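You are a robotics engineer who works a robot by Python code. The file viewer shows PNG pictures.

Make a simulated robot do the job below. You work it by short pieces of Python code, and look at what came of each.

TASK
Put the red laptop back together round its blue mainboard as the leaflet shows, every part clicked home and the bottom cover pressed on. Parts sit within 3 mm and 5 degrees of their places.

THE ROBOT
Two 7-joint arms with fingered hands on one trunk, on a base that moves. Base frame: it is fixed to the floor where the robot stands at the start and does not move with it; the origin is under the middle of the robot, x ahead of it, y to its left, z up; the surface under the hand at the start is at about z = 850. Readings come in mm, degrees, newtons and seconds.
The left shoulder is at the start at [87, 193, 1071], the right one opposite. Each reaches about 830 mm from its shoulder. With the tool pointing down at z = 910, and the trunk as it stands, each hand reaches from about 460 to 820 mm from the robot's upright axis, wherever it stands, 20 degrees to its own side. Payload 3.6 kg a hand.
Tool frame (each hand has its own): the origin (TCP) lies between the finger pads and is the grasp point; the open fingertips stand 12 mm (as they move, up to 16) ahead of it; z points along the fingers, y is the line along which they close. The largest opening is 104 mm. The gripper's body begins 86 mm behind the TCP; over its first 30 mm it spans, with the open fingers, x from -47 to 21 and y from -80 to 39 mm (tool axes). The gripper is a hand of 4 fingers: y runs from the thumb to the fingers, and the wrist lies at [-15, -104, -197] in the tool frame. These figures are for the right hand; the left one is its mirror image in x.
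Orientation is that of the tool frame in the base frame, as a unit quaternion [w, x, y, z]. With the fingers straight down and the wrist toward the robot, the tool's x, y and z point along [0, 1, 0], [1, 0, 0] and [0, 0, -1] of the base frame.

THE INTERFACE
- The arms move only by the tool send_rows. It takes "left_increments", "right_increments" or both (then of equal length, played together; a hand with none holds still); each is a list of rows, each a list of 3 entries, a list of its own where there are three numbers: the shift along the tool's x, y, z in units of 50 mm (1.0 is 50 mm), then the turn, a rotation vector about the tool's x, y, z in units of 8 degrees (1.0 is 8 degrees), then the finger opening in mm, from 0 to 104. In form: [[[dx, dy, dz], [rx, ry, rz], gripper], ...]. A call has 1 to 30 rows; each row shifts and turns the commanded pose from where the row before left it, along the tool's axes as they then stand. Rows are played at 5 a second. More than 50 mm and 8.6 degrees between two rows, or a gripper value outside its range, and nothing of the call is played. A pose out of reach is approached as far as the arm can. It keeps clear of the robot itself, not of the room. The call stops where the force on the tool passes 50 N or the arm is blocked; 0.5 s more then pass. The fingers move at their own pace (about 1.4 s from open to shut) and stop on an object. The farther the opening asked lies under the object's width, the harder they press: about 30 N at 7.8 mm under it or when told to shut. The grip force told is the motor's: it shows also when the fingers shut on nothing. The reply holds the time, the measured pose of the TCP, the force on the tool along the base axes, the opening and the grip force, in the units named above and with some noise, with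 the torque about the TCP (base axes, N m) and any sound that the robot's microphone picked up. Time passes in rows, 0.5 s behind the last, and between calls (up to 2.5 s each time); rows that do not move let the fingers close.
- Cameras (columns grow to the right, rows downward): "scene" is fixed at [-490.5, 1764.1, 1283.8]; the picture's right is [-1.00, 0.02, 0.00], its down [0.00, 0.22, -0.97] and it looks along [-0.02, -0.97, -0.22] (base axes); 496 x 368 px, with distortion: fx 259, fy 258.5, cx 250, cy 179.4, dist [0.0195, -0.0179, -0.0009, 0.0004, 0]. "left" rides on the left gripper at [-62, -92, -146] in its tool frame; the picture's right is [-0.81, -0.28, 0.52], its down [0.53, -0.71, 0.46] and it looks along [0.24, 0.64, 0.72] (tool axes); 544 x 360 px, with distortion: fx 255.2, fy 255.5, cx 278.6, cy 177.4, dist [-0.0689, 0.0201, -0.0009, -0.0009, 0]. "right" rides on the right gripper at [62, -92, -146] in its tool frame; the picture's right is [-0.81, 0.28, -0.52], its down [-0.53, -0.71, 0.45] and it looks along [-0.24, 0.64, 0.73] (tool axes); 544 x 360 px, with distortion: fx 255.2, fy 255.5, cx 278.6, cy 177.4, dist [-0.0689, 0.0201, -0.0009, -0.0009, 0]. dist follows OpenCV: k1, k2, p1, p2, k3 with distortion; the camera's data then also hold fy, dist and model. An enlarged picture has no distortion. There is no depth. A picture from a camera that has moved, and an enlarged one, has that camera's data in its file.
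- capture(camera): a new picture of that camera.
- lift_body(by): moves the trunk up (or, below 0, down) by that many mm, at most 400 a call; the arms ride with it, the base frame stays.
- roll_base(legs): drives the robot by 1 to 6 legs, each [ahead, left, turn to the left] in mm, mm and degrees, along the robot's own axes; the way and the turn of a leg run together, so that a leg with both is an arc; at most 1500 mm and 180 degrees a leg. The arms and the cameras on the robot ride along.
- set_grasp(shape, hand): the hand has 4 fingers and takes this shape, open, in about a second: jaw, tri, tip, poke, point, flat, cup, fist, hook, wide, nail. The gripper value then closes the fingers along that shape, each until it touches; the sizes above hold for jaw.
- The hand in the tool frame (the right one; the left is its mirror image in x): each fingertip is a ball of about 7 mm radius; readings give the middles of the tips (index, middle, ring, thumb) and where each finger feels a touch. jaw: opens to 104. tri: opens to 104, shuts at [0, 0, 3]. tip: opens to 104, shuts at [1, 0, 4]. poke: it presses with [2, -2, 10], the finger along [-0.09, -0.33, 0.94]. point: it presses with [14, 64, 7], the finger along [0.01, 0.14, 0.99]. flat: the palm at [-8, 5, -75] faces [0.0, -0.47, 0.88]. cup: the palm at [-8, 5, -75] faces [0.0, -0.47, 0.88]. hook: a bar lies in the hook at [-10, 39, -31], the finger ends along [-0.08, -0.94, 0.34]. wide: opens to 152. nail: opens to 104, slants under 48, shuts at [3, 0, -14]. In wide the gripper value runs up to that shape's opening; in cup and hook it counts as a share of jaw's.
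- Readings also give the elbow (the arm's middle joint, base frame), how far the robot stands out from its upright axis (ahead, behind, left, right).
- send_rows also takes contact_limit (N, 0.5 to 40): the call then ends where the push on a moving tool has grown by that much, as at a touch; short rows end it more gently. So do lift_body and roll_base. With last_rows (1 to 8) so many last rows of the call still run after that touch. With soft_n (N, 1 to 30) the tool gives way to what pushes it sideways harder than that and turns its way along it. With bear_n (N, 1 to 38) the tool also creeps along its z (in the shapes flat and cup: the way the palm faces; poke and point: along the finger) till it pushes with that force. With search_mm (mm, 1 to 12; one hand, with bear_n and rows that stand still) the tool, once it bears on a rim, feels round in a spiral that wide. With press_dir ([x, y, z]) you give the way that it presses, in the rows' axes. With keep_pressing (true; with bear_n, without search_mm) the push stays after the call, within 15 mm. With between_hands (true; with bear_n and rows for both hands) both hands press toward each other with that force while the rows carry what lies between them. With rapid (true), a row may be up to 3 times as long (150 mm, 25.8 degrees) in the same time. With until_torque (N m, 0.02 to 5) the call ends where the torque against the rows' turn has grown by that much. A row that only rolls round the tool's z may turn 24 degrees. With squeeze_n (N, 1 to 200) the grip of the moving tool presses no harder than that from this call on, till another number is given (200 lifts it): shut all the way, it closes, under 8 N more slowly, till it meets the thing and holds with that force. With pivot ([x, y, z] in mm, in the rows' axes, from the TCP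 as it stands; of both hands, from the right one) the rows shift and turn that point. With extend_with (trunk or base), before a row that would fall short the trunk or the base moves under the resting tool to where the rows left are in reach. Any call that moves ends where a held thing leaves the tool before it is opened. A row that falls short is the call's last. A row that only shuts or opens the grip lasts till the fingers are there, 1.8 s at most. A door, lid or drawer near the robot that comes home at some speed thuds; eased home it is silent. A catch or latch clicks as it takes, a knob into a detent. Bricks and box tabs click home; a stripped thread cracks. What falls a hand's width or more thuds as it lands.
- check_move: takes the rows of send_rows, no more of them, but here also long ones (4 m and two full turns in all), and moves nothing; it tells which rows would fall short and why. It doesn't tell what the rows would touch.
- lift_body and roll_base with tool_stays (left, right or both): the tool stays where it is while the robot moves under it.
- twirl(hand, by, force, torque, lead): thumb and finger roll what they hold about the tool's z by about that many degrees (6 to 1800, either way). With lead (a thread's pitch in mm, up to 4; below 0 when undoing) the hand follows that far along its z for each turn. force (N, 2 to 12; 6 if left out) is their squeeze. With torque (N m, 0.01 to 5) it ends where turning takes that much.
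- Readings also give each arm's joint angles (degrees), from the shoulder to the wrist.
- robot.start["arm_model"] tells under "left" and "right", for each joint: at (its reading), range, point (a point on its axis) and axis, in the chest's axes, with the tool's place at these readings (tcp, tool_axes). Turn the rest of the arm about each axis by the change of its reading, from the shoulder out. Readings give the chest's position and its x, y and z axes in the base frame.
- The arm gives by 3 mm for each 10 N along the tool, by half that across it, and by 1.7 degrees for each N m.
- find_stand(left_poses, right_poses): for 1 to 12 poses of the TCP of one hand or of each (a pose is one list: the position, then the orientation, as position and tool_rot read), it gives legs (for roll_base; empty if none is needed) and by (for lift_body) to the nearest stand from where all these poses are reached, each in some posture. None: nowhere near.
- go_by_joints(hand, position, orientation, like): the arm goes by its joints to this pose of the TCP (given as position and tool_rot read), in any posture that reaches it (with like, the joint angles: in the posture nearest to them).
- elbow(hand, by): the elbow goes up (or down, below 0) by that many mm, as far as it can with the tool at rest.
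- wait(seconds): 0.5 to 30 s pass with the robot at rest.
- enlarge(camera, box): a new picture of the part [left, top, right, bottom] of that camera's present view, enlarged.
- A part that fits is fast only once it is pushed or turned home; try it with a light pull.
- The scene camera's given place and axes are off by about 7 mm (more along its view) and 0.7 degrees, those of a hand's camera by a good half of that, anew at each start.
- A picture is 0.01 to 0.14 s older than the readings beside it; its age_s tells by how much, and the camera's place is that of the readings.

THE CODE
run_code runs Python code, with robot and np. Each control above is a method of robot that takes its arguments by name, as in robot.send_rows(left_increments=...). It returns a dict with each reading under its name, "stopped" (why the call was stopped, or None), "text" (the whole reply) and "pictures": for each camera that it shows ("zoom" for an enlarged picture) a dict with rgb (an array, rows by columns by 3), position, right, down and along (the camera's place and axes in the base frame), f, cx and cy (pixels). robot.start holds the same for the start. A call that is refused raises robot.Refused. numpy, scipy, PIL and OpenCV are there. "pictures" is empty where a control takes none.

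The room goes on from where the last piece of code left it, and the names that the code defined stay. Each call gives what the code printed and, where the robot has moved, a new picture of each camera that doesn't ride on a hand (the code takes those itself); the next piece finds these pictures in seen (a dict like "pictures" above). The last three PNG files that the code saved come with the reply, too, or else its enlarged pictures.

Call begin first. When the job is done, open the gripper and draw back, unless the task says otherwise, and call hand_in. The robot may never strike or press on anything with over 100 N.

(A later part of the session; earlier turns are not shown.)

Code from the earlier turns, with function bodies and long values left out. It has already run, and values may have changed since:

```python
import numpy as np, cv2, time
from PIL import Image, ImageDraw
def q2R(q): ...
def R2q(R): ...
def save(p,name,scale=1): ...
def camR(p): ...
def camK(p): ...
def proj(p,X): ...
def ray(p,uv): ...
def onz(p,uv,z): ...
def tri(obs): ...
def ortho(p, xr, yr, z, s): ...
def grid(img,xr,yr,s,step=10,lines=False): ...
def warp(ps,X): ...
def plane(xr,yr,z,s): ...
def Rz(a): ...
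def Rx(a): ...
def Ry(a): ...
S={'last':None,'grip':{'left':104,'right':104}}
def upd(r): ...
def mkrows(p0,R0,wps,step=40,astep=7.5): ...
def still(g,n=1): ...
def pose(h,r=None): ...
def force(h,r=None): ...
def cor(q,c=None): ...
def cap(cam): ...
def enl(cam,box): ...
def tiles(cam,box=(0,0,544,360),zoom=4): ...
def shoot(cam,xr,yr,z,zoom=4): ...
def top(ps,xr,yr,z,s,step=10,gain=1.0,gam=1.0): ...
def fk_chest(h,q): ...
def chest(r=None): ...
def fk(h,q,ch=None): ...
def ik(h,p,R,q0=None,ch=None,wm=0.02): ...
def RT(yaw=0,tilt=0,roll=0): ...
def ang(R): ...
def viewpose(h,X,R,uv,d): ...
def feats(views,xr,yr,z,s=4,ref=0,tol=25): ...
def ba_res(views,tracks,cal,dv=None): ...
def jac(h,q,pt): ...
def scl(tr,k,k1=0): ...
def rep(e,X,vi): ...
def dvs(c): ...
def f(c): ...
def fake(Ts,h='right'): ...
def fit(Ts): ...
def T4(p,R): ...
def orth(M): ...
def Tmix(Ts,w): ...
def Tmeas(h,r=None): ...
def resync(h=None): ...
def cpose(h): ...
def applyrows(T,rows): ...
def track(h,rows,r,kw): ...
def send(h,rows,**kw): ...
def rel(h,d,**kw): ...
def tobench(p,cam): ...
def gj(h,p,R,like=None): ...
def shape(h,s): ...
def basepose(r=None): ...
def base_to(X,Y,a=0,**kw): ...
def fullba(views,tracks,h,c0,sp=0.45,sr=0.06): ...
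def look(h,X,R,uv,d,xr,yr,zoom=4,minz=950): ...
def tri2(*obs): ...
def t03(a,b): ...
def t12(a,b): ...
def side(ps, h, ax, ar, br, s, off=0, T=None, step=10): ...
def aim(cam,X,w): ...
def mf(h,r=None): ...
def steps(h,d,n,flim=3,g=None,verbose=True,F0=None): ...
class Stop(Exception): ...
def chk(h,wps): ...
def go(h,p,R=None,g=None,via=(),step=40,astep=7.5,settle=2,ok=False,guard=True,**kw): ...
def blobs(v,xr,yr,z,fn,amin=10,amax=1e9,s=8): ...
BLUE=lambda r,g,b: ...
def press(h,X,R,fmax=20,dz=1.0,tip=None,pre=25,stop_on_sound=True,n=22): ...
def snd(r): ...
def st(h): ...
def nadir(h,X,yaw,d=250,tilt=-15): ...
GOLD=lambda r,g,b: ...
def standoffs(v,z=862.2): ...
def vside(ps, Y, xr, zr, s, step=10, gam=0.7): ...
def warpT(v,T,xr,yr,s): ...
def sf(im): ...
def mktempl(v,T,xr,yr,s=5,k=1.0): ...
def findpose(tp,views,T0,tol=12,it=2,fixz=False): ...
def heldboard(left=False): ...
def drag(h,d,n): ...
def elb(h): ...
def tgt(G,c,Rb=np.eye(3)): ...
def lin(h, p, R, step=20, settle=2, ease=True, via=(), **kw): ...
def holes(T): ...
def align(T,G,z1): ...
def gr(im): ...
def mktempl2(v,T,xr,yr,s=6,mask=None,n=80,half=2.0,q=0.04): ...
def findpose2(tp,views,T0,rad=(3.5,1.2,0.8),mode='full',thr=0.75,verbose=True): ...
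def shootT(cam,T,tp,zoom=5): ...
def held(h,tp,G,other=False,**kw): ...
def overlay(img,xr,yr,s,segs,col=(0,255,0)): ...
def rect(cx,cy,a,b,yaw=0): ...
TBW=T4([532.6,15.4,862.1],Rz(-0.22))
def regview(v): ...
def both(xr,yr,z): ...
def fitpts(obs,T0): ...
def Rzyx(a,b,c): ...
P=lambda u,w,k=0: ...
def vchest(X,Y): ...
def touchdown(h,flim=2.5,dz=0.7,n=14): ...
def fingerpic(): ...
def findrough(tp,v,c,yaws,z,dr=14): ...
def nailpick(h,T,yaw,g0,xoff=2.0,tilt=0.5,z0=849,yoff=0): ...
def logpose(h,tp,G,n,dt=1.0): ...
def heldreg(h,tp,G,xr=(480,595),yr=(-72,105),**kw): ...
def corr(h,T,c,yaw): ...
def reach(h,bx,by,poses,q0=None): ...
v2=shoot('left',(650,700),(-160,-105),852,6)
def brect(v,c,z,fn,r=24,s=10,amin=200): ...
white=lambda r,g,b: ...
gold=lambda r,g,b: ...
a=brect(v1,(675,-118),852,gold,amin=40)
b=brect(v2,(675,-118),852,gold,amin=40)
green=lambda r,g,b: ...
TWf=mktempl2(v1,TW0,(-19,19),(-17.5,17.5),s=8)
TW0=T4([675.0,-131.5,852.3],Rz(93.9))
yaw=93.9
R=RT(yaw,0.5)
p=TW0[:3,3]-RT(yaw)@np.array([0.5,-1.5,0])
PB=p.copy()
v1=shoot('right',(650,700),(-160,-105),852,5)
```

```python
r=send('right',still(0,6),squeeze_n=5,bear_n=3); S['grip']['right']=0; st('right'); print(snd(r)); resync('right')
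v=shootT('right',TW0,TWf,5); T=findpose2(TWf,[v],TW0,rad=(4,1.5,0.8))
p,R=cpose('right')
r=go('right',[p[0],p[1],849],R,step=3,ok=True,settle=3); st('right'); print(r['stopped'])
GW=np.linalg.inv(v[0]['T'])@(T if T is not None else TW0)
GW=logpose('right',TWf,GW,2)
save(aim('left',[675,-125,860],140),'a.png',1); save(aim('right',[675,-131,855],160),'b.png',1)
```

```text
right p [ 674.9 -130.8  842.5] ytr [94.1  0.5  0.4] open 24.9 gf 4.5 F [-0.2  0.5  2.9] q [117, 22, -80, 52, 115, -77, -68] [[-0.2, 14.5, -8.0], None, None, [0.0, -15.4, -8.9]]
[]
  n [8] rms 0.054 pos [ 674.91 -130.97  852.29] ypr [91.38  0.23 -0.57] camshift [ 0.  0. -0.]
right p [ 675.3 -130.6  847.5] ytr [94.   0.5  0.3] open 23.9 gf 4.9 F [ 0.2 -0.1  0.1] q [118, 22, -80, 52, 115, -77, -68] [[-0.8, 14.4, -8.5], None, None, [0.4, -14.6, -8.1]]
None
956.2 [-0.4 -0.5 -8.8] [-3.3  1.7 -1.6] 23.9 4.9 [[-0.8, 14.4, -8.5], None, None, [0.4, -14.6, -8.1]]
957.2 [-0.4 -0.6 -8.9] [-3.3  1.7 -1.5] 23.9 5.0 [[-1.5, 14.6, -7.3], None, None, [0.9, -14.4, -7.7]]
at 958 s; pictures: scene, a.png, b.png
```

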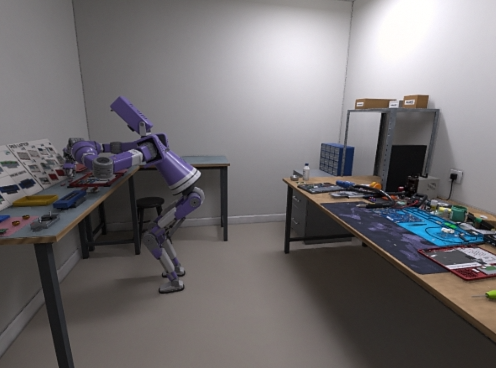

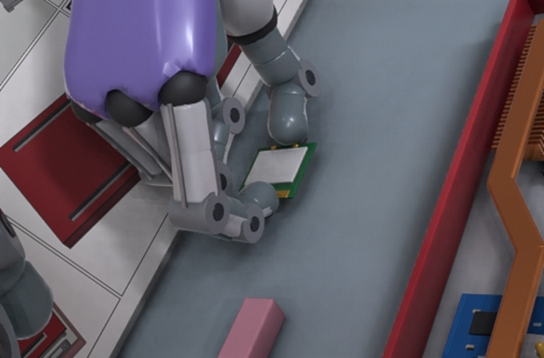

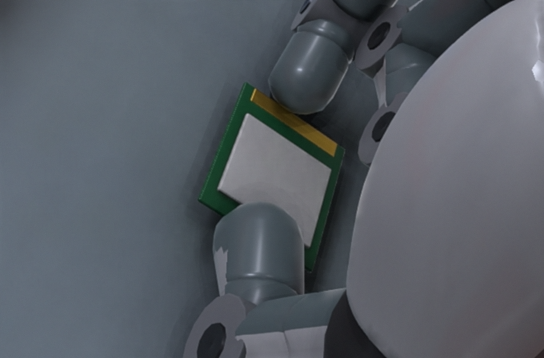

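```python
for p,R in [([655,-135,853],RT(80,0.5)),([650,-135,854],RT(42,0.5)),([648,-135,856],RT(3,0.5))]:
    r=lin('right',p,R,step=12); print(r['stopped'], mf('right').round(1)); GW=logpose('right',TWf,GW,1)
    if not S['last'].get('right_touch') or r['stopped']: break
st('right')
save(cap('right'),'b.png',2)
```

```text
None [-0.   0.2 -0. ]
959.5 [-0.5 -0.4 -8.6] [-3.3  1.8 -1.7] 23.9 5.1 [[-0.7, 14.8, -8.6], None, None, [1.3, -15.1, -8.7]]
None [ 0.4 -0.6 -0.3]
962.8 [-0.9 -0.2 -8.6] [-2.4  2.9 -1.4] 23.7 4.6 [[-2.1, 16.1, -8.2], None, None, [-0.2, -15.0, -8.0]]
None [0.1 0.1 0.2]
966.1 [-0.8 -0.6 -8.9] [-1.9  2.1 -0.8] 23.7 5.4 [[-1.5, 14.6, -7.8], None, None, [-0.3, -15.3, -7.7]]
right p [ 647.1 -134.9  855.7] ytr [3.3 0.8 0.1] open 23.7 gf 4.8 F [-0.  -0.1  0. ] q [127, 34, -95, 103, 55, -72, 73] [[-2.2, 15.1, -8.5], None, None, [0.5, -15.5, -7.6]]
at 967 s; pictures: scene, b.png
```

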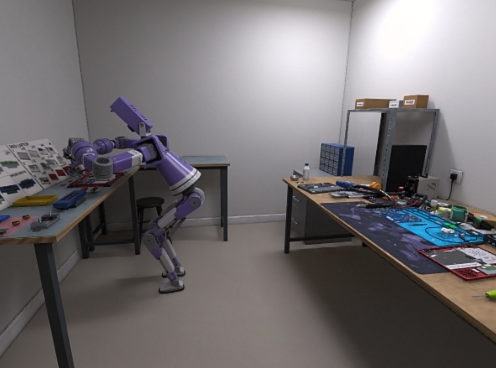

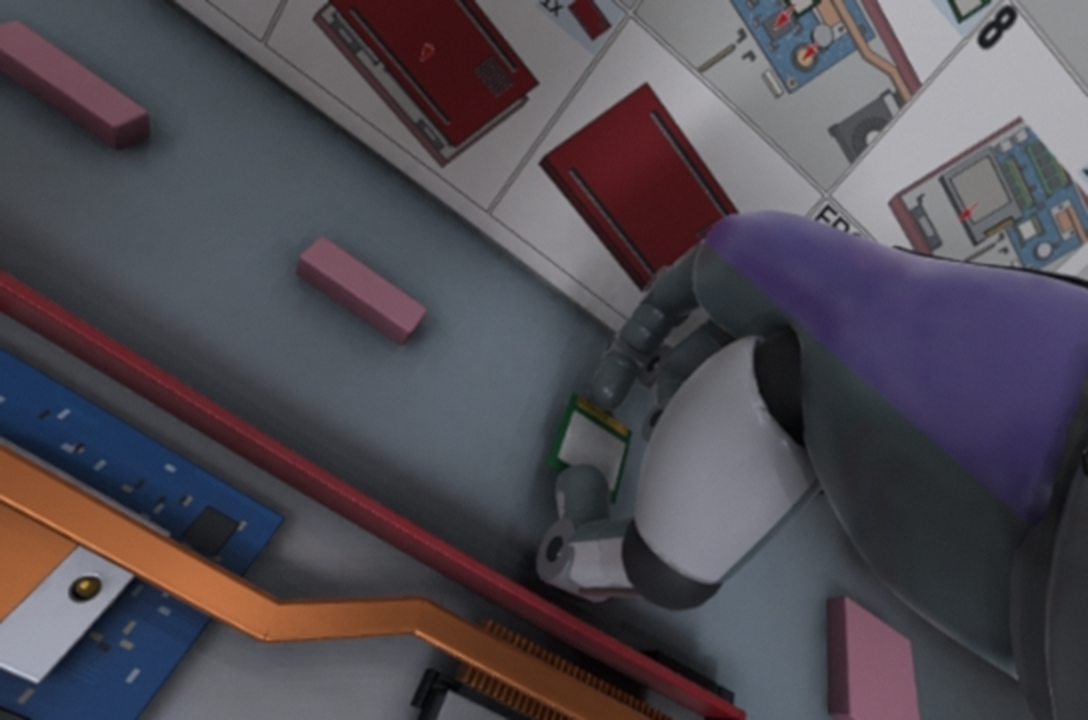

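```python
SW=(TBW@[-27.1,-30.1,0,1])[:2]; SC=(TBW@[-20.2,-66.2,0,1])[:2]; print(SW,SC)
go('left',[565,150,964],RT(-65,25),via=[([575,140,990],RT(-60,25))],step=30); st('left')
r=lin('right',[648,-135,885],RT(2,0.5),step=12); GW=logpose('right',TWf,GW,1)
r=lin('right',[560,-80,886],RT(2,3),step=16); GW=logpose('right',TWf,GW,1)
if S['last'].get('right_touch'):
    r=lin('right',[506,-14,872],RT(1.5,4),step=12,via=[(np.array([508,-16,884.]),RT(1.5,4))]); GW=logpose('right',TWf,GW,1); st('right')
    T,GW,vs=heldreg('right',TWf,GW); st('right')
    Image.fromarray(np.hstack([top(vs[0],(475,570),(-65,20),867,7),top(vs[1],(475,570),(-65,20),867,7)])).save('a.png')
    save(cap('left'),'b.png',2)
```

```text
[505.38462435 -14.59572184] [512.14595978 -50.72194975]
left p [565.2 148.5 964.4] ytr [-64.9  25.3   0.1] open 0.1 gf 0.0 F [-0.1  0.3  0.1] q [89, 70, -42, 102, 123, -59, -46] 
970.0 [-0.4 -1.1 -8.6] [-1.6 -0.5 -0. ] 23.7 5.3 [[-0.8, 14.1, -7.9], None, None, [1.1, -14.7, -7.7]]
973.9 [-0.4 -1.  -8.4] [-1.5 -0.5  0.3] 23.7 5.1 [[-1.0, 14.0, -7.9], None, None, [0.4, -14.8, -7.9]]
977.9 [-0.4 -0.6 -8.4] [-1.8  0.6  0. ] 23.7 5.2 [[-1.6, 13.5, -7.7], None, None, [-0.1, -14.9, -8.0]]
right p [505.4 -14.7 872.6] ytr [ 1.6  4.1 -0.2] open 23.7 gf 5.2 F [ 0.  -0.1 -0. ] q [127, 16, -95, 122, 51, -96, 104] [[-0.5, 14.4, -8.0], None, None, [0.1, -15.3, -7.7]]
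  matches [86] rms 0.046 pos [533.71  15.74 862.81] ypr [-0.04 -0.02  0.17] camshift [-0. -0. -0.]
  matches [86] rms 0.056 pos [532.85  15.02 862.91] ypr [-0.07 -0.08 -0.05] camshift [0. 0. 0.]
  n [4, 4] rms 0.051 pos [502.54 -13.73 881.27] ypr [-0.09 -2.62  0.59] camshift [ 0.5  0.5 -0.2 -0.5 -0.5  0.2]
right p [505.4 -14.7 872.6] ytr [ 1.6  4.1 -0.2] open 23.7 gf 5.2 F [ 0.  -0.1 -0. ] q [127, 16, -95, 122, 51, -96, 104] [[-0.5, 14.4, -8.0], None, None, [0.1, -15.3, -7.7]]
at 979 s; pictures: scene, a.png, b.png
```

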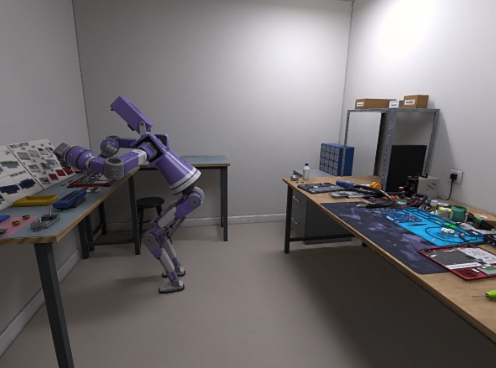

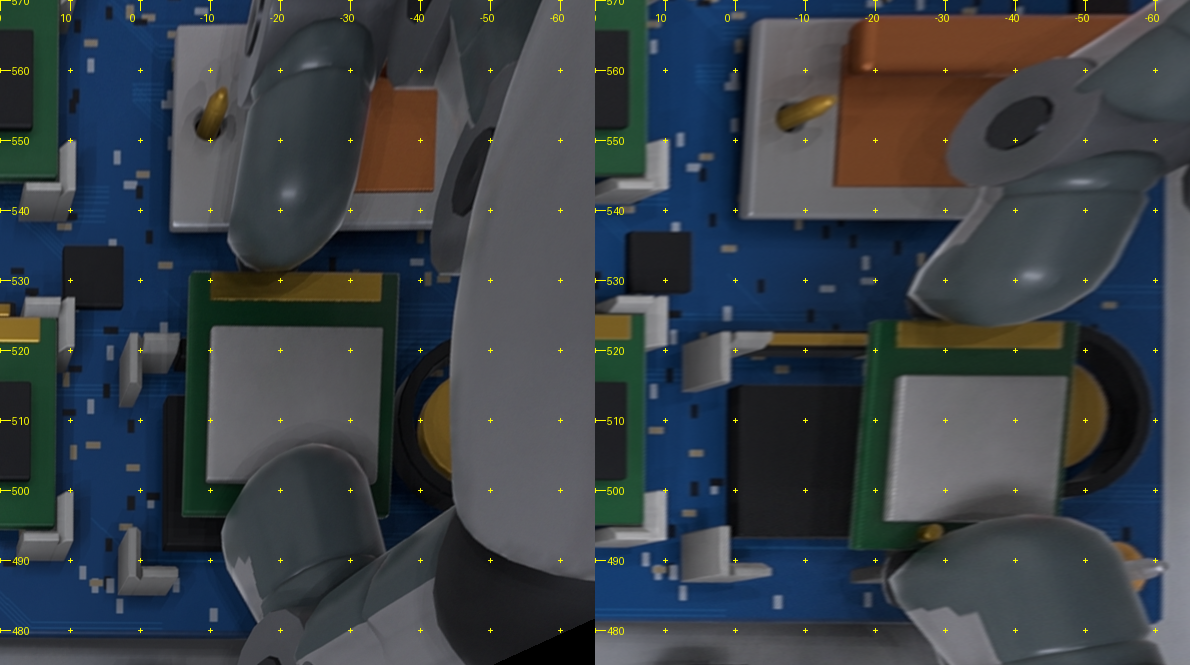

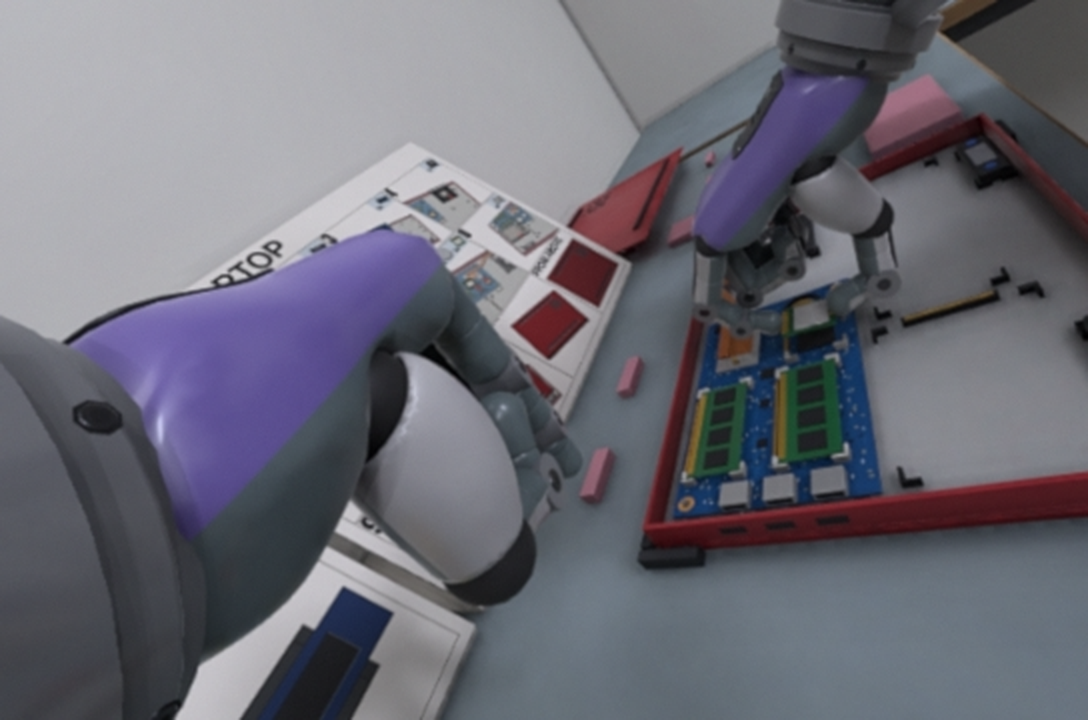

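```python
corr('right',T,SW,-0.22)
p,R=cpose('right'); lin('right',p+[0,0,-9],R,step=3,settle=4)
T,GW,vs=heldreg('right',TWf,GW); st('right')
def wifi_chk(vs,T):
    c=(T@[13.2,0,0.1,1])[:3]
    a=brect(vs[0],c,c[2],gold,r=14,amin=40); b=brect(vs[1],c,c[2],gold,r=14,amin=40)
    if a and b: print('gold',tri2((vs[0],a[0]),(vs[1],b[0])))
    z=T[2,3]
    ims=[overlay(top(v,(480,530),(-42,12),z,11,5),(480,530),(-42,12),11,[rect(SW[0],SW[1],30,27,-0.22)]) for v in vs]
    Image.fromarray(np.hstack(ims)).save('a.png')
wifi_chk(vs,T)
save(aim('left',[530,-14,870],150),'b.png',2)
```

```text
corr [ 2.84 -0.87  0.  ] -0.13
  matches [81] rms 0.051 pos [533.63  15.42 862.59] ypr [-0.08 -0.04  0.11] camshift [-0. -0. -0.]
  matches [97] rms 0.048 pos [532.82  15.13 862.96] ypr [-0.06 -0.09  0.01] camshift [ 0. -0. -0.]
  n [5, 5] rms 0.067 pos [505.58 -14.25 871.21] ypr [-0.08 -3.05  0.44] camshift [ 0.2  0.5  0.  -0.2 -0.5 -0. ]
right p [507.9 -14.6 861.8] ytr [ 1.6  4.1 -0.2] open 23.7 gf 4.9 F [-0.1  0.   0. ] q [126, 16, -96, 121, 49, -96, 104] [[-1.6, 14.1, -8.4], None, None, [-0.1, -14.8, -7.3]]
at 982 s; pictures: scene, a.png, b.png
```

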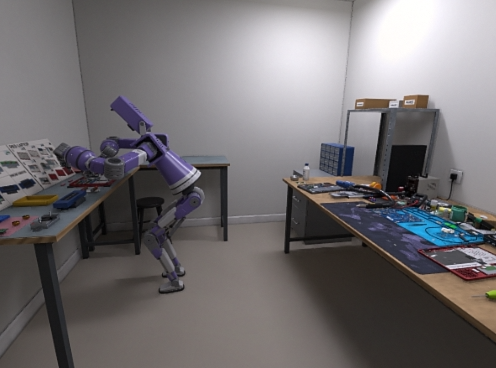

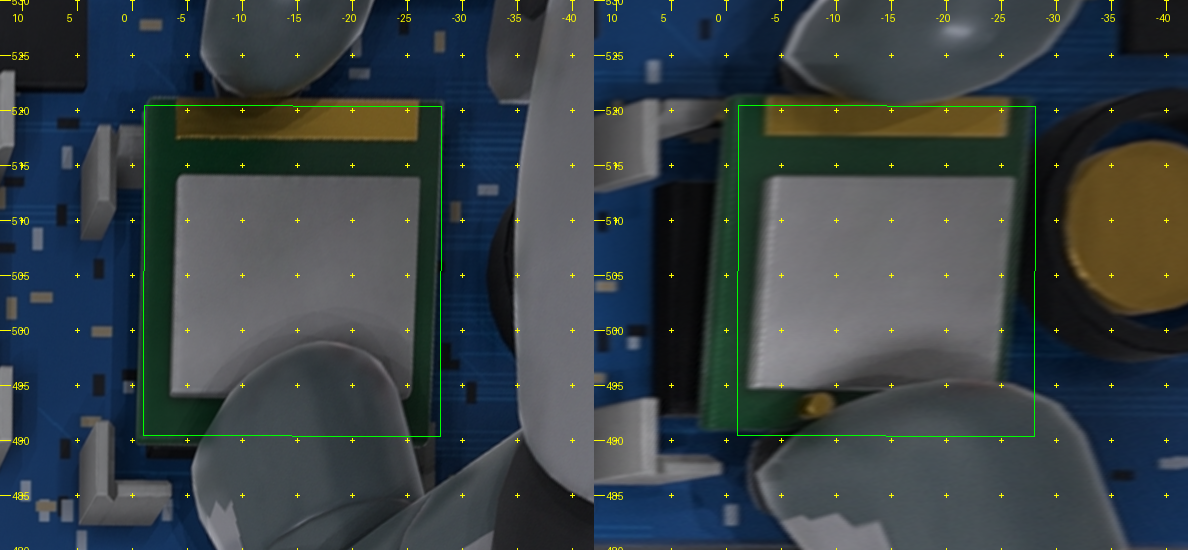

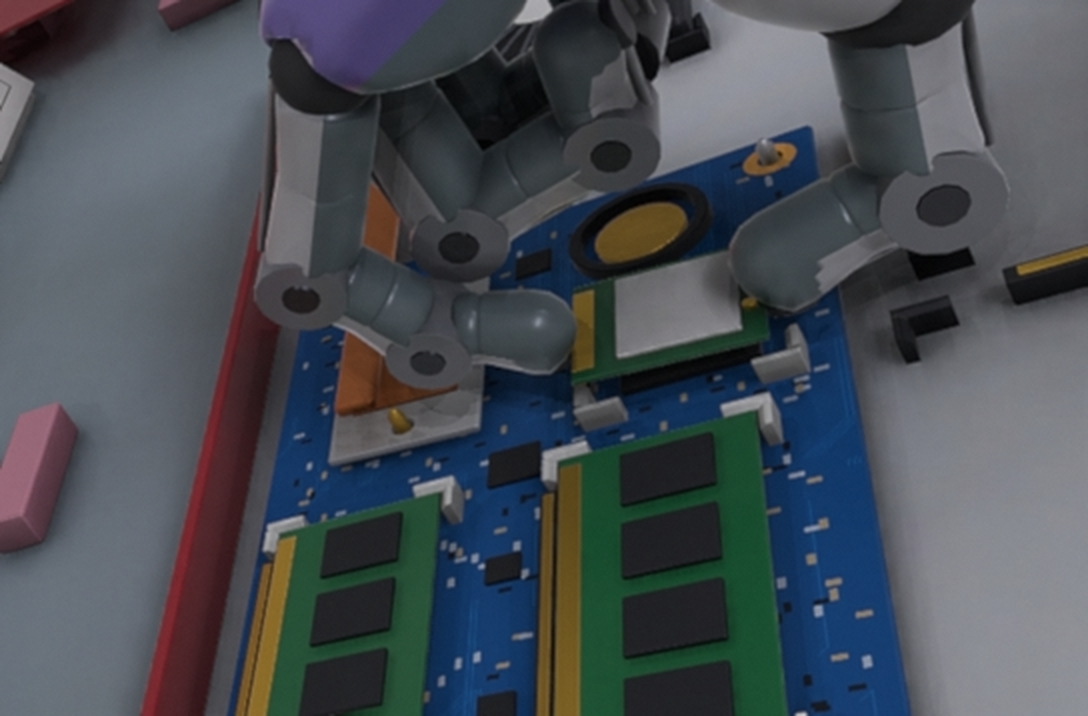

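```python
p,R=cpose('right'); go('right',p+[-0.3,-0.3,0],R,settle=3)
F=steps('right',[0,0,-0.8],8,flim=0.9)
T,GW,vs=heldreg('right',TWf,GW); st('right')
if T is not None: wifi_chk(vs,T)
save(aim('left',[530,-14,870],150),'b.png',2)
```

```text
cmd [508.4 -15.3 862.1] meas [508.  -14.6 861.8] F [-0.1 -0.1 -0.2] op 23.7
 cmd [508.4 -15.3 861.3] meas [507.8 -15.9 861.3] F [-0.  -0.3 -0.3] op 23.3
 cmd [508.4 -15.3 860.5] meas [508.6 -15.7 861. ] F [0.2 0.6 0.5] op 23.3
 cmd [508.4 -15.3 859.7] meas [508.8 -15.4 860.6] F [0.6 0.7 1.5] op 23.4
  matches [81] rms 0.041 pos [533.84  15.23 862.37] ypr [-0.09 -0.04  0.13] camshift [ 0.  0. -0.]
  matches [105] rms 0.046 pos [532.75  15.16 862.86] ypr [-0.07 -0.07  0.02] camshift [-0. -0.  0.]
  n [5, 5] rms 0.065 pos [505.98 -14.93 869.17] ypr [-1.01 -0.36 -0.73] camshift [ 0.2  0.4  0.  -0.2 -0.4 -0. ]
right p [508.8 -15.4 860.6] ytr [ 1.6  4.1 -0.2] open 23.4 gf 5.2 F [0.5 0.8 1.6] q [126, 16, -96, 121, 49, -95, 105] [[-1.4, 15.1, -7.2], None, None, [0.5, -14.9, -7.3]]
at 987 s; pictures: scene, a.png, b.png
```

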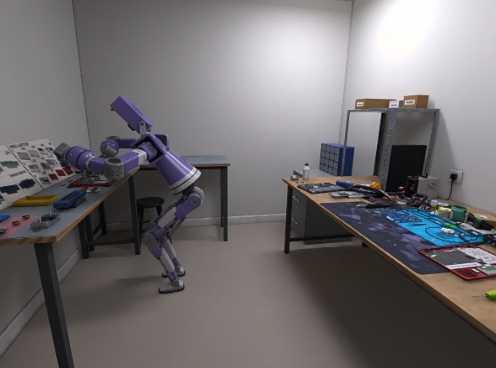

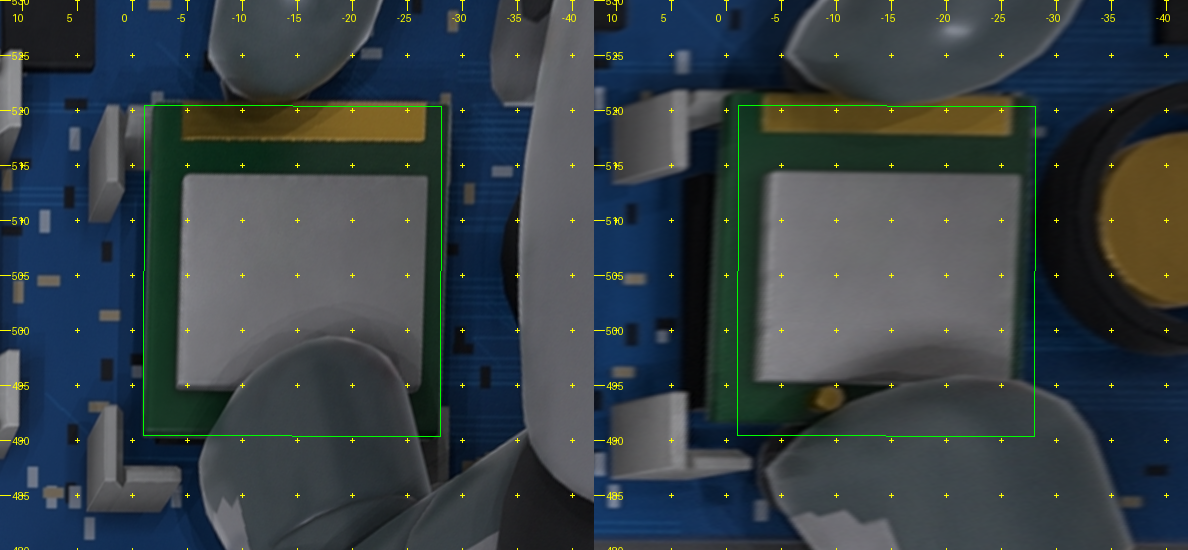

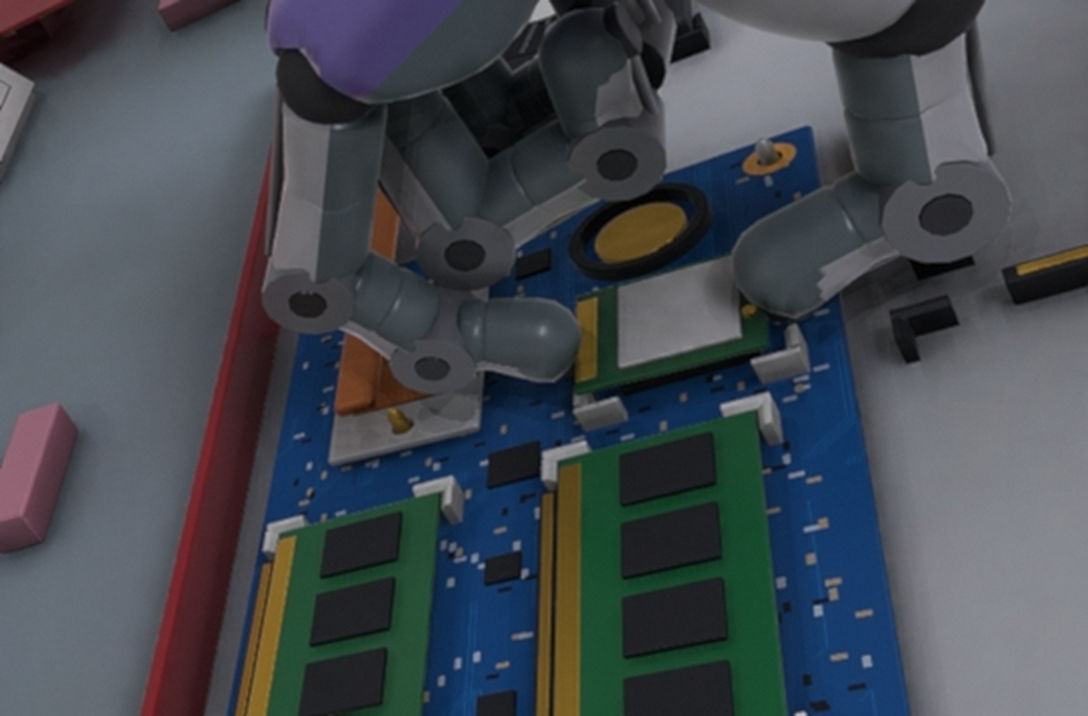

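```python
p,R=cpose('right'); go('right',p+[0,0,0.8],R,settle=2); F0=mf('right',send('right',still(0,4)))
go('right',p+[-0.5,0.8,0.8],Rz(0.4)@R,settle=3)
F=steps('right',[0,0,-0.7],5,flim=1.2,F0=F0)
T,GW,vs=heldreg('right',TWf,GW); st('right')
if T is not None: wifi_chk(vs,T)
save(aim('left',[505,-14,868],90),'b.png',2)
```

```text
cmd [507.9 -14.5 859.9] meas [507.9 -13.4 860.3] F [ 0.  -0.1 -0.7] op 23.4
  [right] heard: snap
 cmd [507.9 -14.5 859.2] meas [507.3 -14.6 858.1] F [-0.4 -0.3 -0.9] op 23.9
 cmd [507.9 -14.5 858.5] meas [507.4 -15.1 858.2] F [-2.5  1.3 -0.6] op 23.9
  matches [91] rms 0.049 pos [533.99  15.35 861.87] ypr [ 0.07 -0.04  0.07] camshift [-0.  0. -0.]
  matches [105] rms 0.051 pos [532.77  15.1  862.86] ypr [-0.08 -0.07  0.01] camshift [-0.  0. -0.]
  n [8, 6] rms 0.092 pos [505.3  -14.53 866.38] ypr [-2.2  -0.48 -1.43] camshift [-0.7  0.5  0.9  0.7 -0.5 -0.8]
right p [507.4 -15.1 858.2] ytr [ 1.6  3.9 -0.2] open 23.9 gf 4.9 F [-2.2  1.6 -0.2] q [126, 15, -96, 121, 49, -95, 105] [[-2.9, 14.0, -7.7], None, None, [1.9, -14.7, -7.9]]
at 993 s; pictures: scene, a.png, b.png
```

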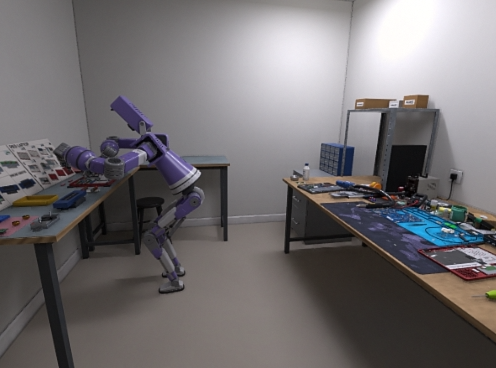

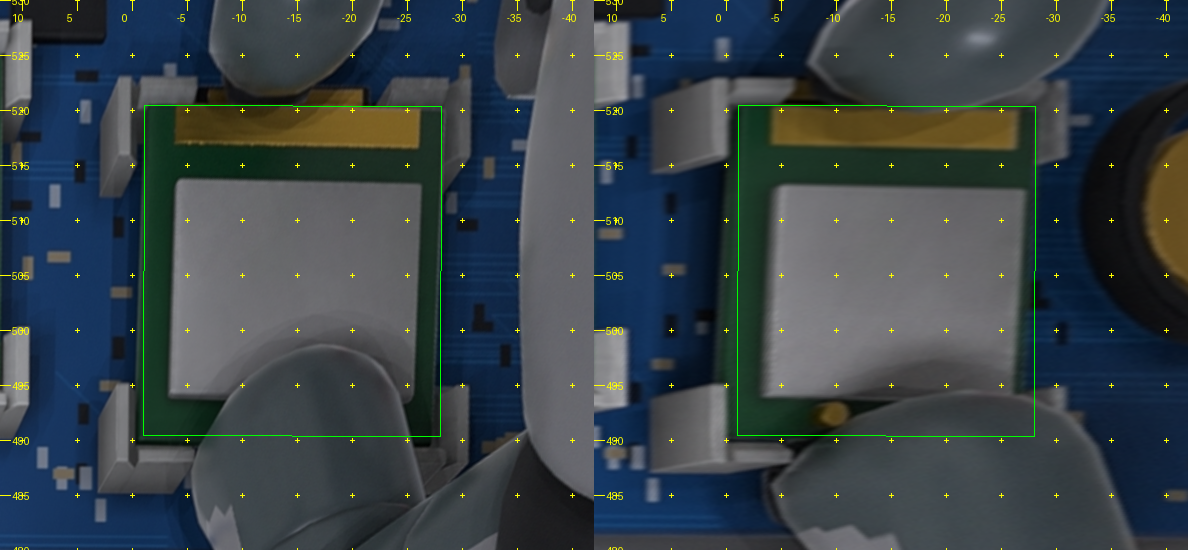

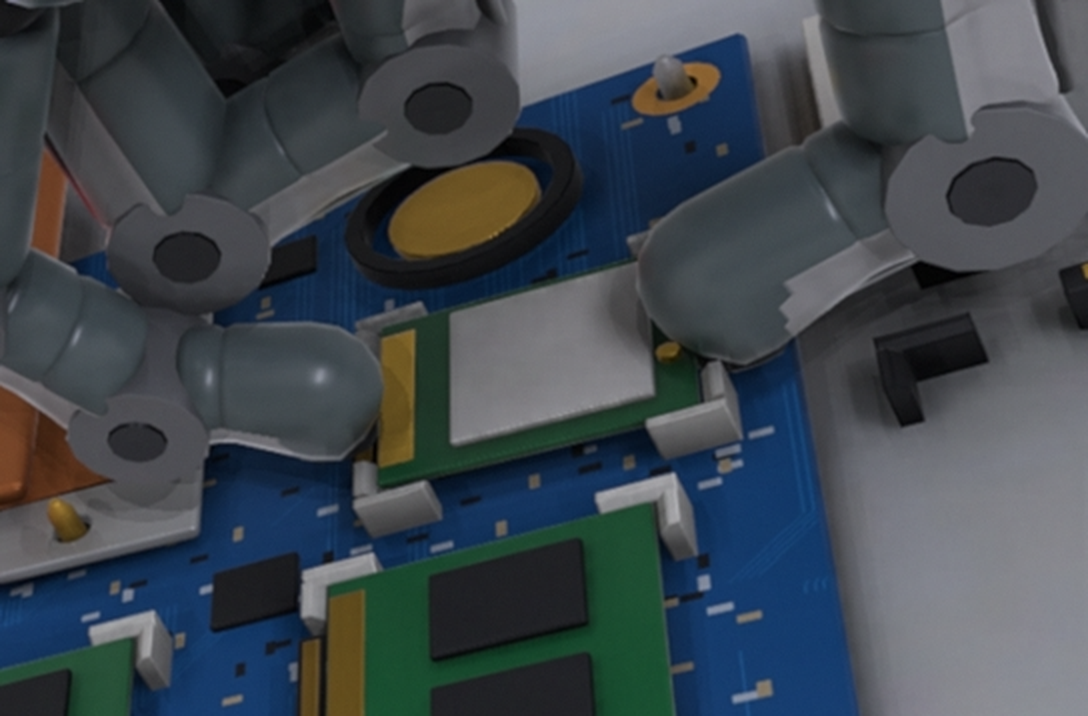

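```python
r=send('right',still(30,6),squeeze_n=200); S['grip']['right']=30; st('right'); print(snd(r))
p,R=cpose('right')
go('right',p+[0,0,8],R,step=4,ok=True); go('right',p+[0,0,60],R,step=20,ok=True)
shape('right','poke')
h=press('right',[505.4,-14.6,867],RT(0,3),fmax=7,tip=[3.5,2,11.5]); print(h); st('right')
go('right',[530,-50,950],RT(0,3),step=25)
vs=both((480,595),(-72,105),866)
T=findpose2(TWf,vs,T4([SW[0],SW[1],866],Rz(-0.22)))
wifi_chk(vs,T)
Image.fromarray(np.hstack([top(vs[0],(490,535),(-72,-28),865,14,5),top(vs[1],(490,535),(-72,-28),865,14,5)])).save('b.png')
```

```text
right p [508.3 -14.3 857.9] ytr [ 1.6  3.9 -0.2] open 29.2 gf 0.1 F [-0.6  0.5  0. ] q [126, 15, -97, 121, 49, -95, 105] 
[]
[] 0.0 [[2.3, 0.4, 2.5], [-8.9, -3.3, -41.4], [-24.2, -7.1, -48.3], [13.6, 0.8, -36.1]]
  z 868.8/869.1 [-0.2 -0.2  0.1]  
  z 867.8/867.9 [-0.  -0.1 -0.1]  
  z 866.8/867.5 [-0.3  0.1  1.1]  
  z 865.8/867.6 [0.1 0.8 2.2]  
  z 864.8/867.4 [-0.3 -0.   4.8]  [5.2, 2.3, 10.9]
  z 863.8/867.2 [-0.9 -0.2  6.9]  
  z 862.8/867.1 [-1.1 -0.5 10.4]  
False
right p [502.  -17.5 902.9] ytr [0.  2.9 0.3] open 0.0 gf 0.1 F [-0.1  0.2  0.7] q [130, 16, -91, 122, 57, -98, 104] 
  matches [172] rms 0.061 pos [533.71  15.24 861.51] ypr [-0.09 -0.02 -0.07] camshift [-0. -0.  0.]
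  matches [102] rms 0.049 pos [532.35  15.06 862.94] ypr [-0.16  0.02 -0.05] camshift [-0.  0. -0.]
  n [8] rms 0.068 pos [503.78 -10.33 869.86] ypr [-1.41  0.7  -0.14] camshift [ 0. -0. -0.]
   rect [516.88 -14.02 869.8 ] size 3.4 x 21.1 yaw -1.2 fill 1.00
   rect [517.07  -9.9  869.8 ] size 3.3 x 21.4 yaw -1.3 fill 0.99
gold (array([518.3, -14.5, 866.5]), np.float64(0.06))
at 1009 s; pictures: scene, a.png, b.png
```

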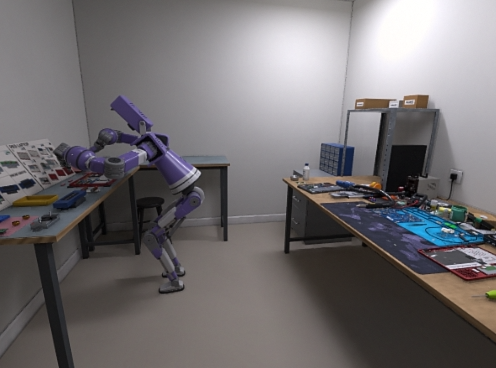

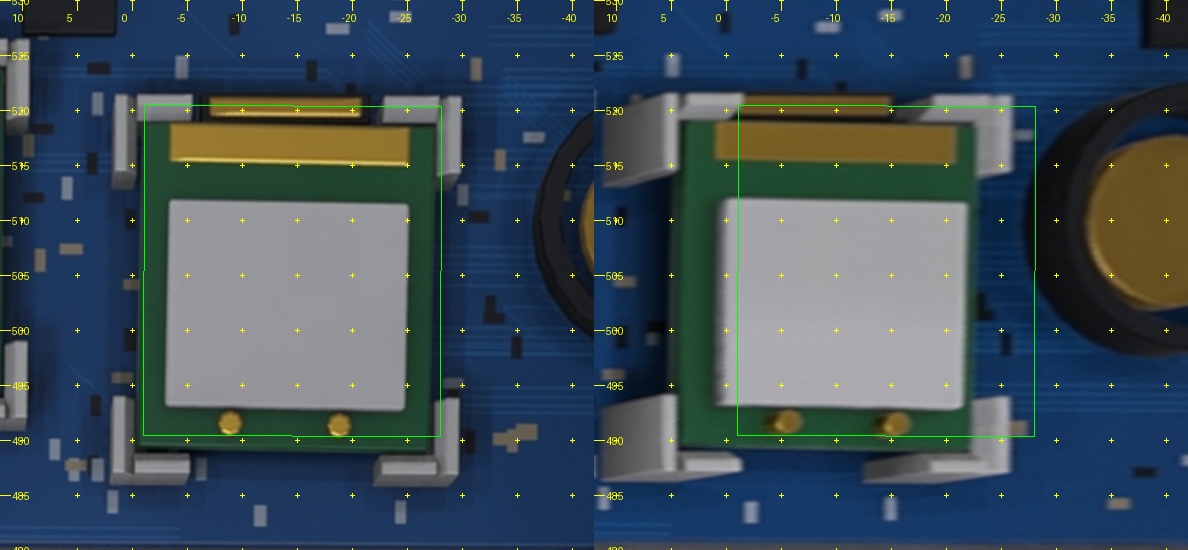

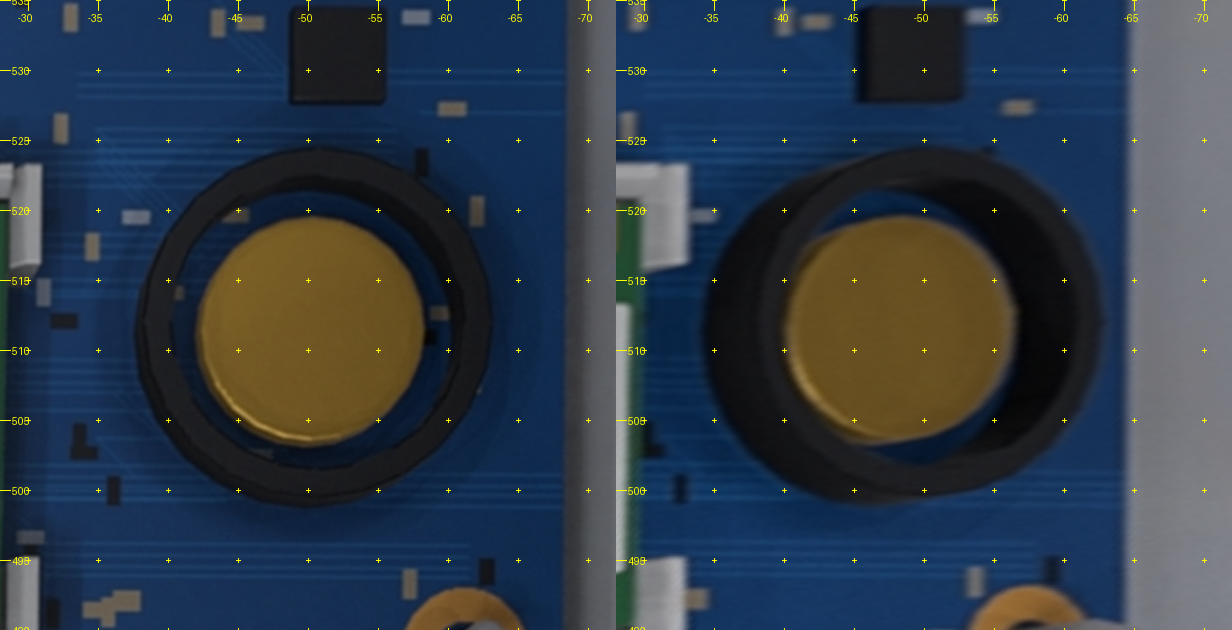

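```python
def reach(h,bx,by,poses,q0=None):
    ch=vchest(bx,by); q=np.array(S['last'][h+'_joint angles'],float) if q0 is None else q0; out=[]
    for p,R in poses:
        q,e,m=ik(h,np.array(p,float),R,q,ch); out.append('%3d/%3d%s'%(m,q[3],'!' if e>1 else ' '))
    return ' '.join(out)
for h,ya,yb in (('right',80,80),('right',70,40),('left',-80,-80)):
    print(h,ya,yb)
    ps=[([550,-300,900],RT(ya/2)),([524,-479,880],RT(ya)),([524,-479,843],RT(ya)),([520,-260,890],RT((ya+yb)/2)),([512,-51,860],RT(yb))]
    for bx in (-30,10,45):
        for by in (-150,-220,-290,-360):
            print(bx,by,reach(h,bx,by,ps))
print(robot.start['arm_model']['right'].keys() if hasattr(robot.start['arm_model']['right'],'keys') else '')
print([j['range'] for j in robot.start['arm_model']['right']['joints']] if 'joints' in robot.start['arm_model']['right'] else robot.start['arm_model']['right'])
```

```text
right 80 80
-30 -150  42/101   28/ 70   32/ 69   43/ 91   41/ 83 
-30 -220  42/101   34/ 80   38/ 80   45/ 91   28/ 72 
-30 -290  45/ 98   42/ 86   46/ 86   50/ 87   15/ 56 
-30 -360  45/ 92   44/ 90   48/ 89   39/ 80    0/ 35!
10 -150  32/111   32/ 82   36/ 82   41/102   44/ 94 
10 -220  32/111   33/ 92   38/ 91   41/102   31/ 84 
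10 -290  35/108   44/ 98   45/ 98   45/ 98   19/ 70 
10 -360  41/102   42/101   42/101   43/ 92    3/ 49 
45 -150  23/120   34/ 91   38/ 91   32/111   40/103 
45 -220  23/120   40/101   43/100   32/111   34/ 93 
45 -290  26/117   36/107   36/107   36/107   21/ 80 
45 -360  32/111   33/110   33/110   42/101    7/ 62 
right 70 40
-30 -150  40/103   36/ 76   40/ 76   40/103   41/ 97 
-30 -220  40/103   41/ 86   45/ 85   40/103   28/ 86 
-30 -290  43/100   47/ 92   51/ 92   44/ 99   15/ 71 
-30 -360  45/ 93   48/ 95   48/ 95   41/ 91    0/ 49 
10 -150  30/113   40/ 87   44/ 87   29/114   36/107 
10 -220  30/113   43/ 97   47/ 96   30/113   30/ 96 
10 -290  33/110   40/103   41/102   34/109   17/ 82 
10 -360  40/103   37/106   38/105   41/102    3/ 62 
45 -150  22/121   43/ 96   45/ 96   21/122   29/114 
45 -220  22/121   38/105   38/105   22/121   30/103 
45 -290  25/118   32/111   32/111   26/117   17/ 89 
45 -360  32/111   28/115   29/114   34/109    4/ 71 
left -80 -80
-30 -150  26/ 77    0/ 39!   0/ 38!  35/ 77   49/ 92 
-30 -220  38/ 88    4/ 39    4/ 39   44/ 85   49/ 90 
-30 -290  42/ 95   20/ 61   20/ 61   48/ 89   43/ 85 
-30 -360  40/ 99   32/ 74   33/ 74   43/ 90   33/ 77 
10 -150  29/ 88    0/ 44!   0/ 44!  39/ 89   40/103 
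10 -220  40/ 98   10/ 58   10/ 57   44/ 96   41/102 
10 -290  37/106   24/ 75   24/ 74   43/100   43/ 97 
10 -360  33/110   36/ 86   36/ 86   42/101   35/ 88 
45 -150  31/ 96    0/ 50!   0/ 50!  41/ 98   31/112 
45 -220  36/107   13/ 69   14/ 69   38/105   33/110 
45 -290  29/114   26/ 84   26/ 84   34/109   38/105 
45 -360  25/118   37/ 95   38/ 95   33/110   37/ 97 
dict_keys(['at', 'range', 'point', 'axis', 'slides', 'tcp', 'tool_axes'])
{'at': [138.54, 58.23, -47.66, 110.42, -93.75, 115.16, -133.07], 'range': [[-66.0, 170.0], [-23.0, 147.0], [-147.0, 147.0], [2.0, 144.0], [-164.0, 164.0], [-115.0, 115.0], [-172.0, 172.0]], 'point': [[20.0, -124.6, 0.0], [20.0, -192.6, 0.0], [52.6, -272.2, 36.9], [126.2, -446.5, 149.9], [116.0, -404.8, 236.5], [75.9, -275.3, 377.8], [128.0, -275.3, 360.1]], 'axis': [[0.0, -1.0, 0.0], [0.7494, 0.0, -0.6621], [0.3487, -0.8501, 0.3946], [-0.9331, -0.3546, 0.0604], [-0.2047, 0.6614, 0.7215], [-0.2341, 0.6826, -0.6922], [0.9473, -0.0001, -0.3205]], 'slides': [False, False, False, False, False, False, False], 'tcp': [273.3, -260.3, 273.7], 'tool_axes': [[0.0, 1.0, -0.0003], [0.826, 0.0002, 0.5636], [0.5636, -0.0002, -0.826]]}
at 1009 s; pictures: none, as the robot has not moved
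```

```python
r=base_to(20,-200); print(basepose(), r['stopped'])
shape('right','nail')
go('right',[515,-495,925],RT(85,0.5),g=24,via=[([530,-330,950],RT(45,1))],step=30); st('right'); print(elb('right').round())
go('left',[560,-250,985],RT(-60,20),step=30); st('left')
v1=shoot('right',(500,548),(-503,-455),852,6); v2=shoot('left',(500,548),(-503,-455),852,6)
Image.fromarray(np.hstack([top(v1,(500,548),(-503,-455),853,12,5),top(v2,(500,548),(-503,-455),853,12,5)])).save('a.png')
save(cap('right'),'b.png',2); save(cap('left'),'c.png',2)
```

```text
[] (array([  14.20907478, -194.4560418 ]), 0.6999999999999993)
(array([  14.20907478, -194.4560418 ]), 0.6999999999999993) None
[] 96.0 [[0.0, 56.9, 2.7], [-8.3, -4.1, -46.8], [-25.0, -7.2, -54.6], [0.2, -55.7, 2.5]]
right p [ 513.  -495.8  926.2] ytr [84.8  0.7  0.2] open 23.7 gf 0.1 F [-0.3 -0.7 -0.4] q [118, 70, -73, 90, 122, -84, -64] 
[ 240. -671. 1069.]
left p [ 560.4 -251.5  983.9] ytr [-60.1  20.   -0.1] open 0.1 gf 0.0 F [ 0.2 -0.2  0.3] q [112, 32, -63, 107, 75, -56, 12]
at 1018 s; pictures: scene, a.png, b.png, c.png
```

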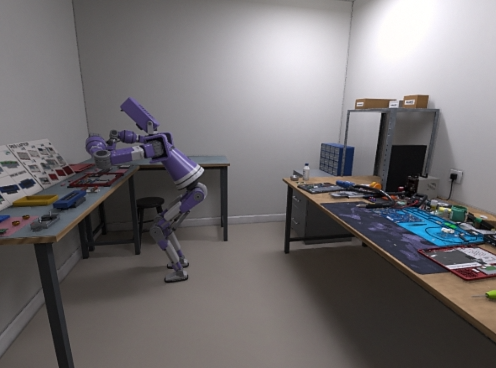

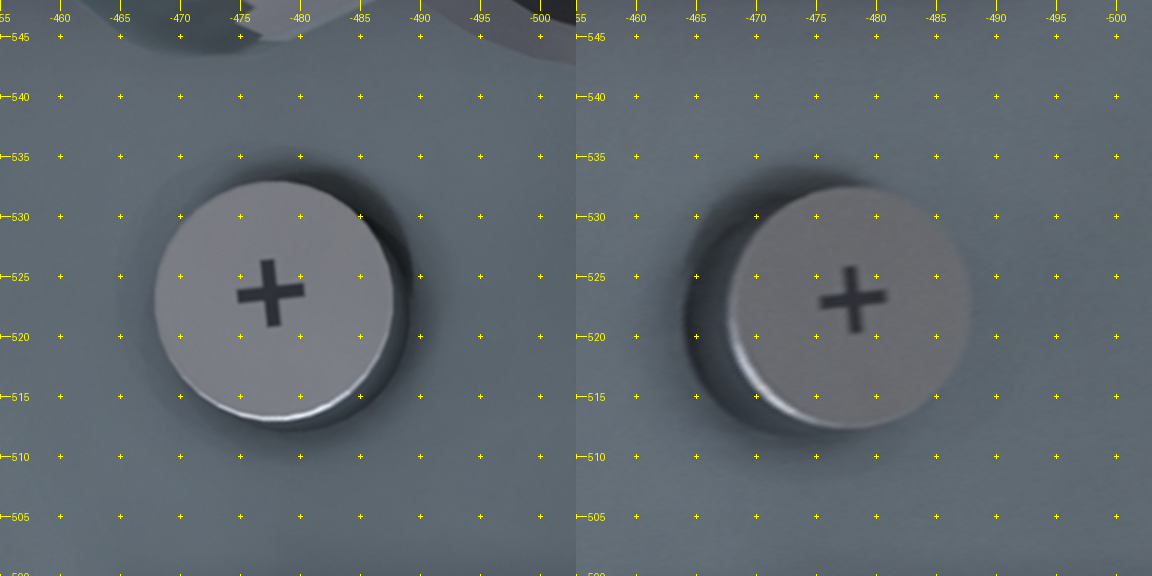

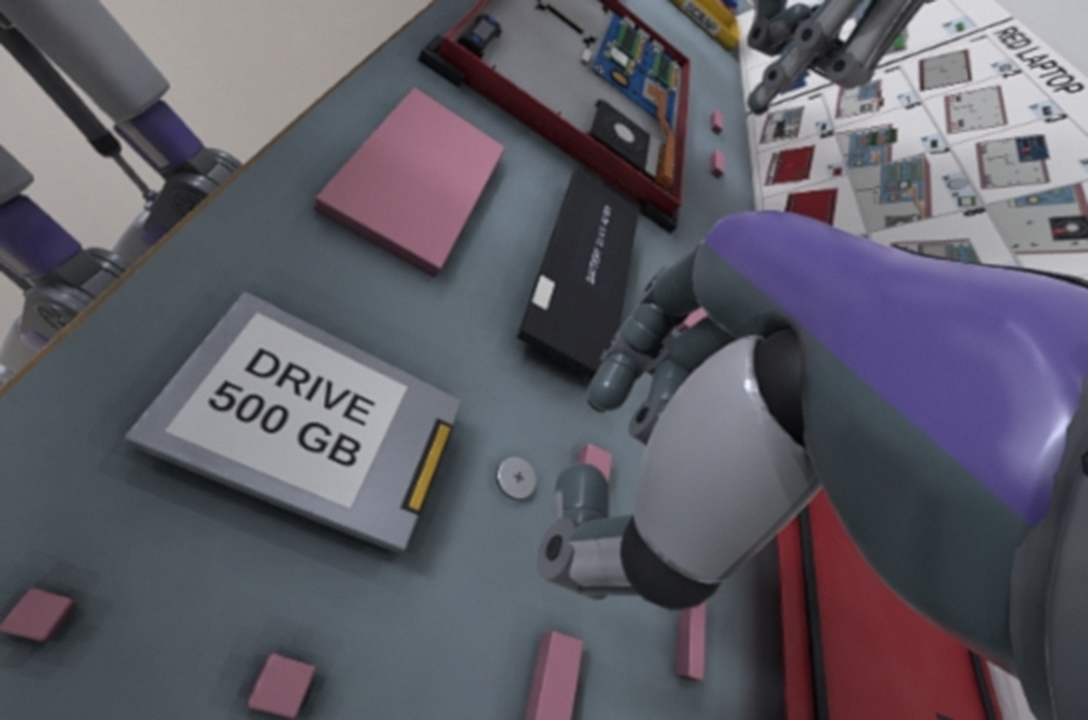

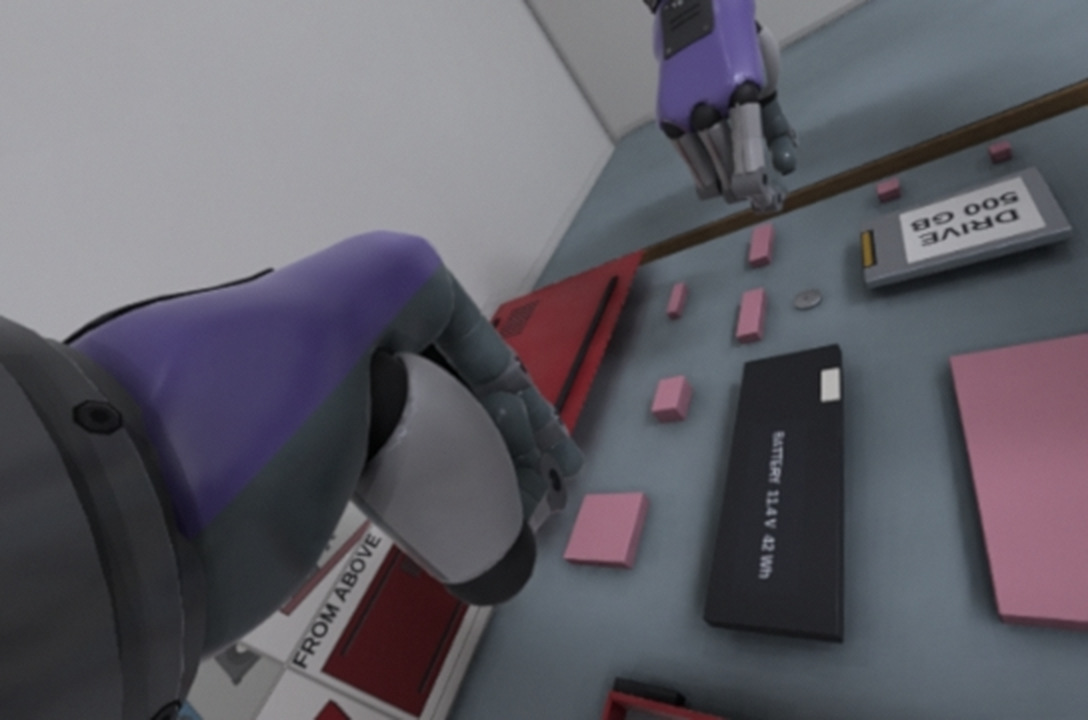

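```python
for g in (23,14,24):
    r=send('right',still(g,5)); S['grip']['right']=g
    key=[k for k in r if 'tip' in k and k.startswith('right')][0]
    tp=np.mean([np.array(send('right',still(g,1))[key]) for i in range(3)],0)
    print(g,r['right_opening'],tp[[0,3]].round(1).tolist())
    if g==14:
        save(aim('right',cpose('right')[0]+[0,0,8],90),'a.png',2)
        save(aim('left',cpose('right')[0]+[0,0,8],90),'b.png',2)
```

```text
23 23.8 [[1.6, 18.6, -14.2], [1.8, -19.1, -14.8]]
14 14.0 [[2.7, 14.0, -13.5], [1.7, -14.7, -14.7]]
24 24.2 [[3.3, 19.8, -14.1], [2.3, -19.5, -15.0]]
at 1025 s; pictures: scene, a.png, b.png
```

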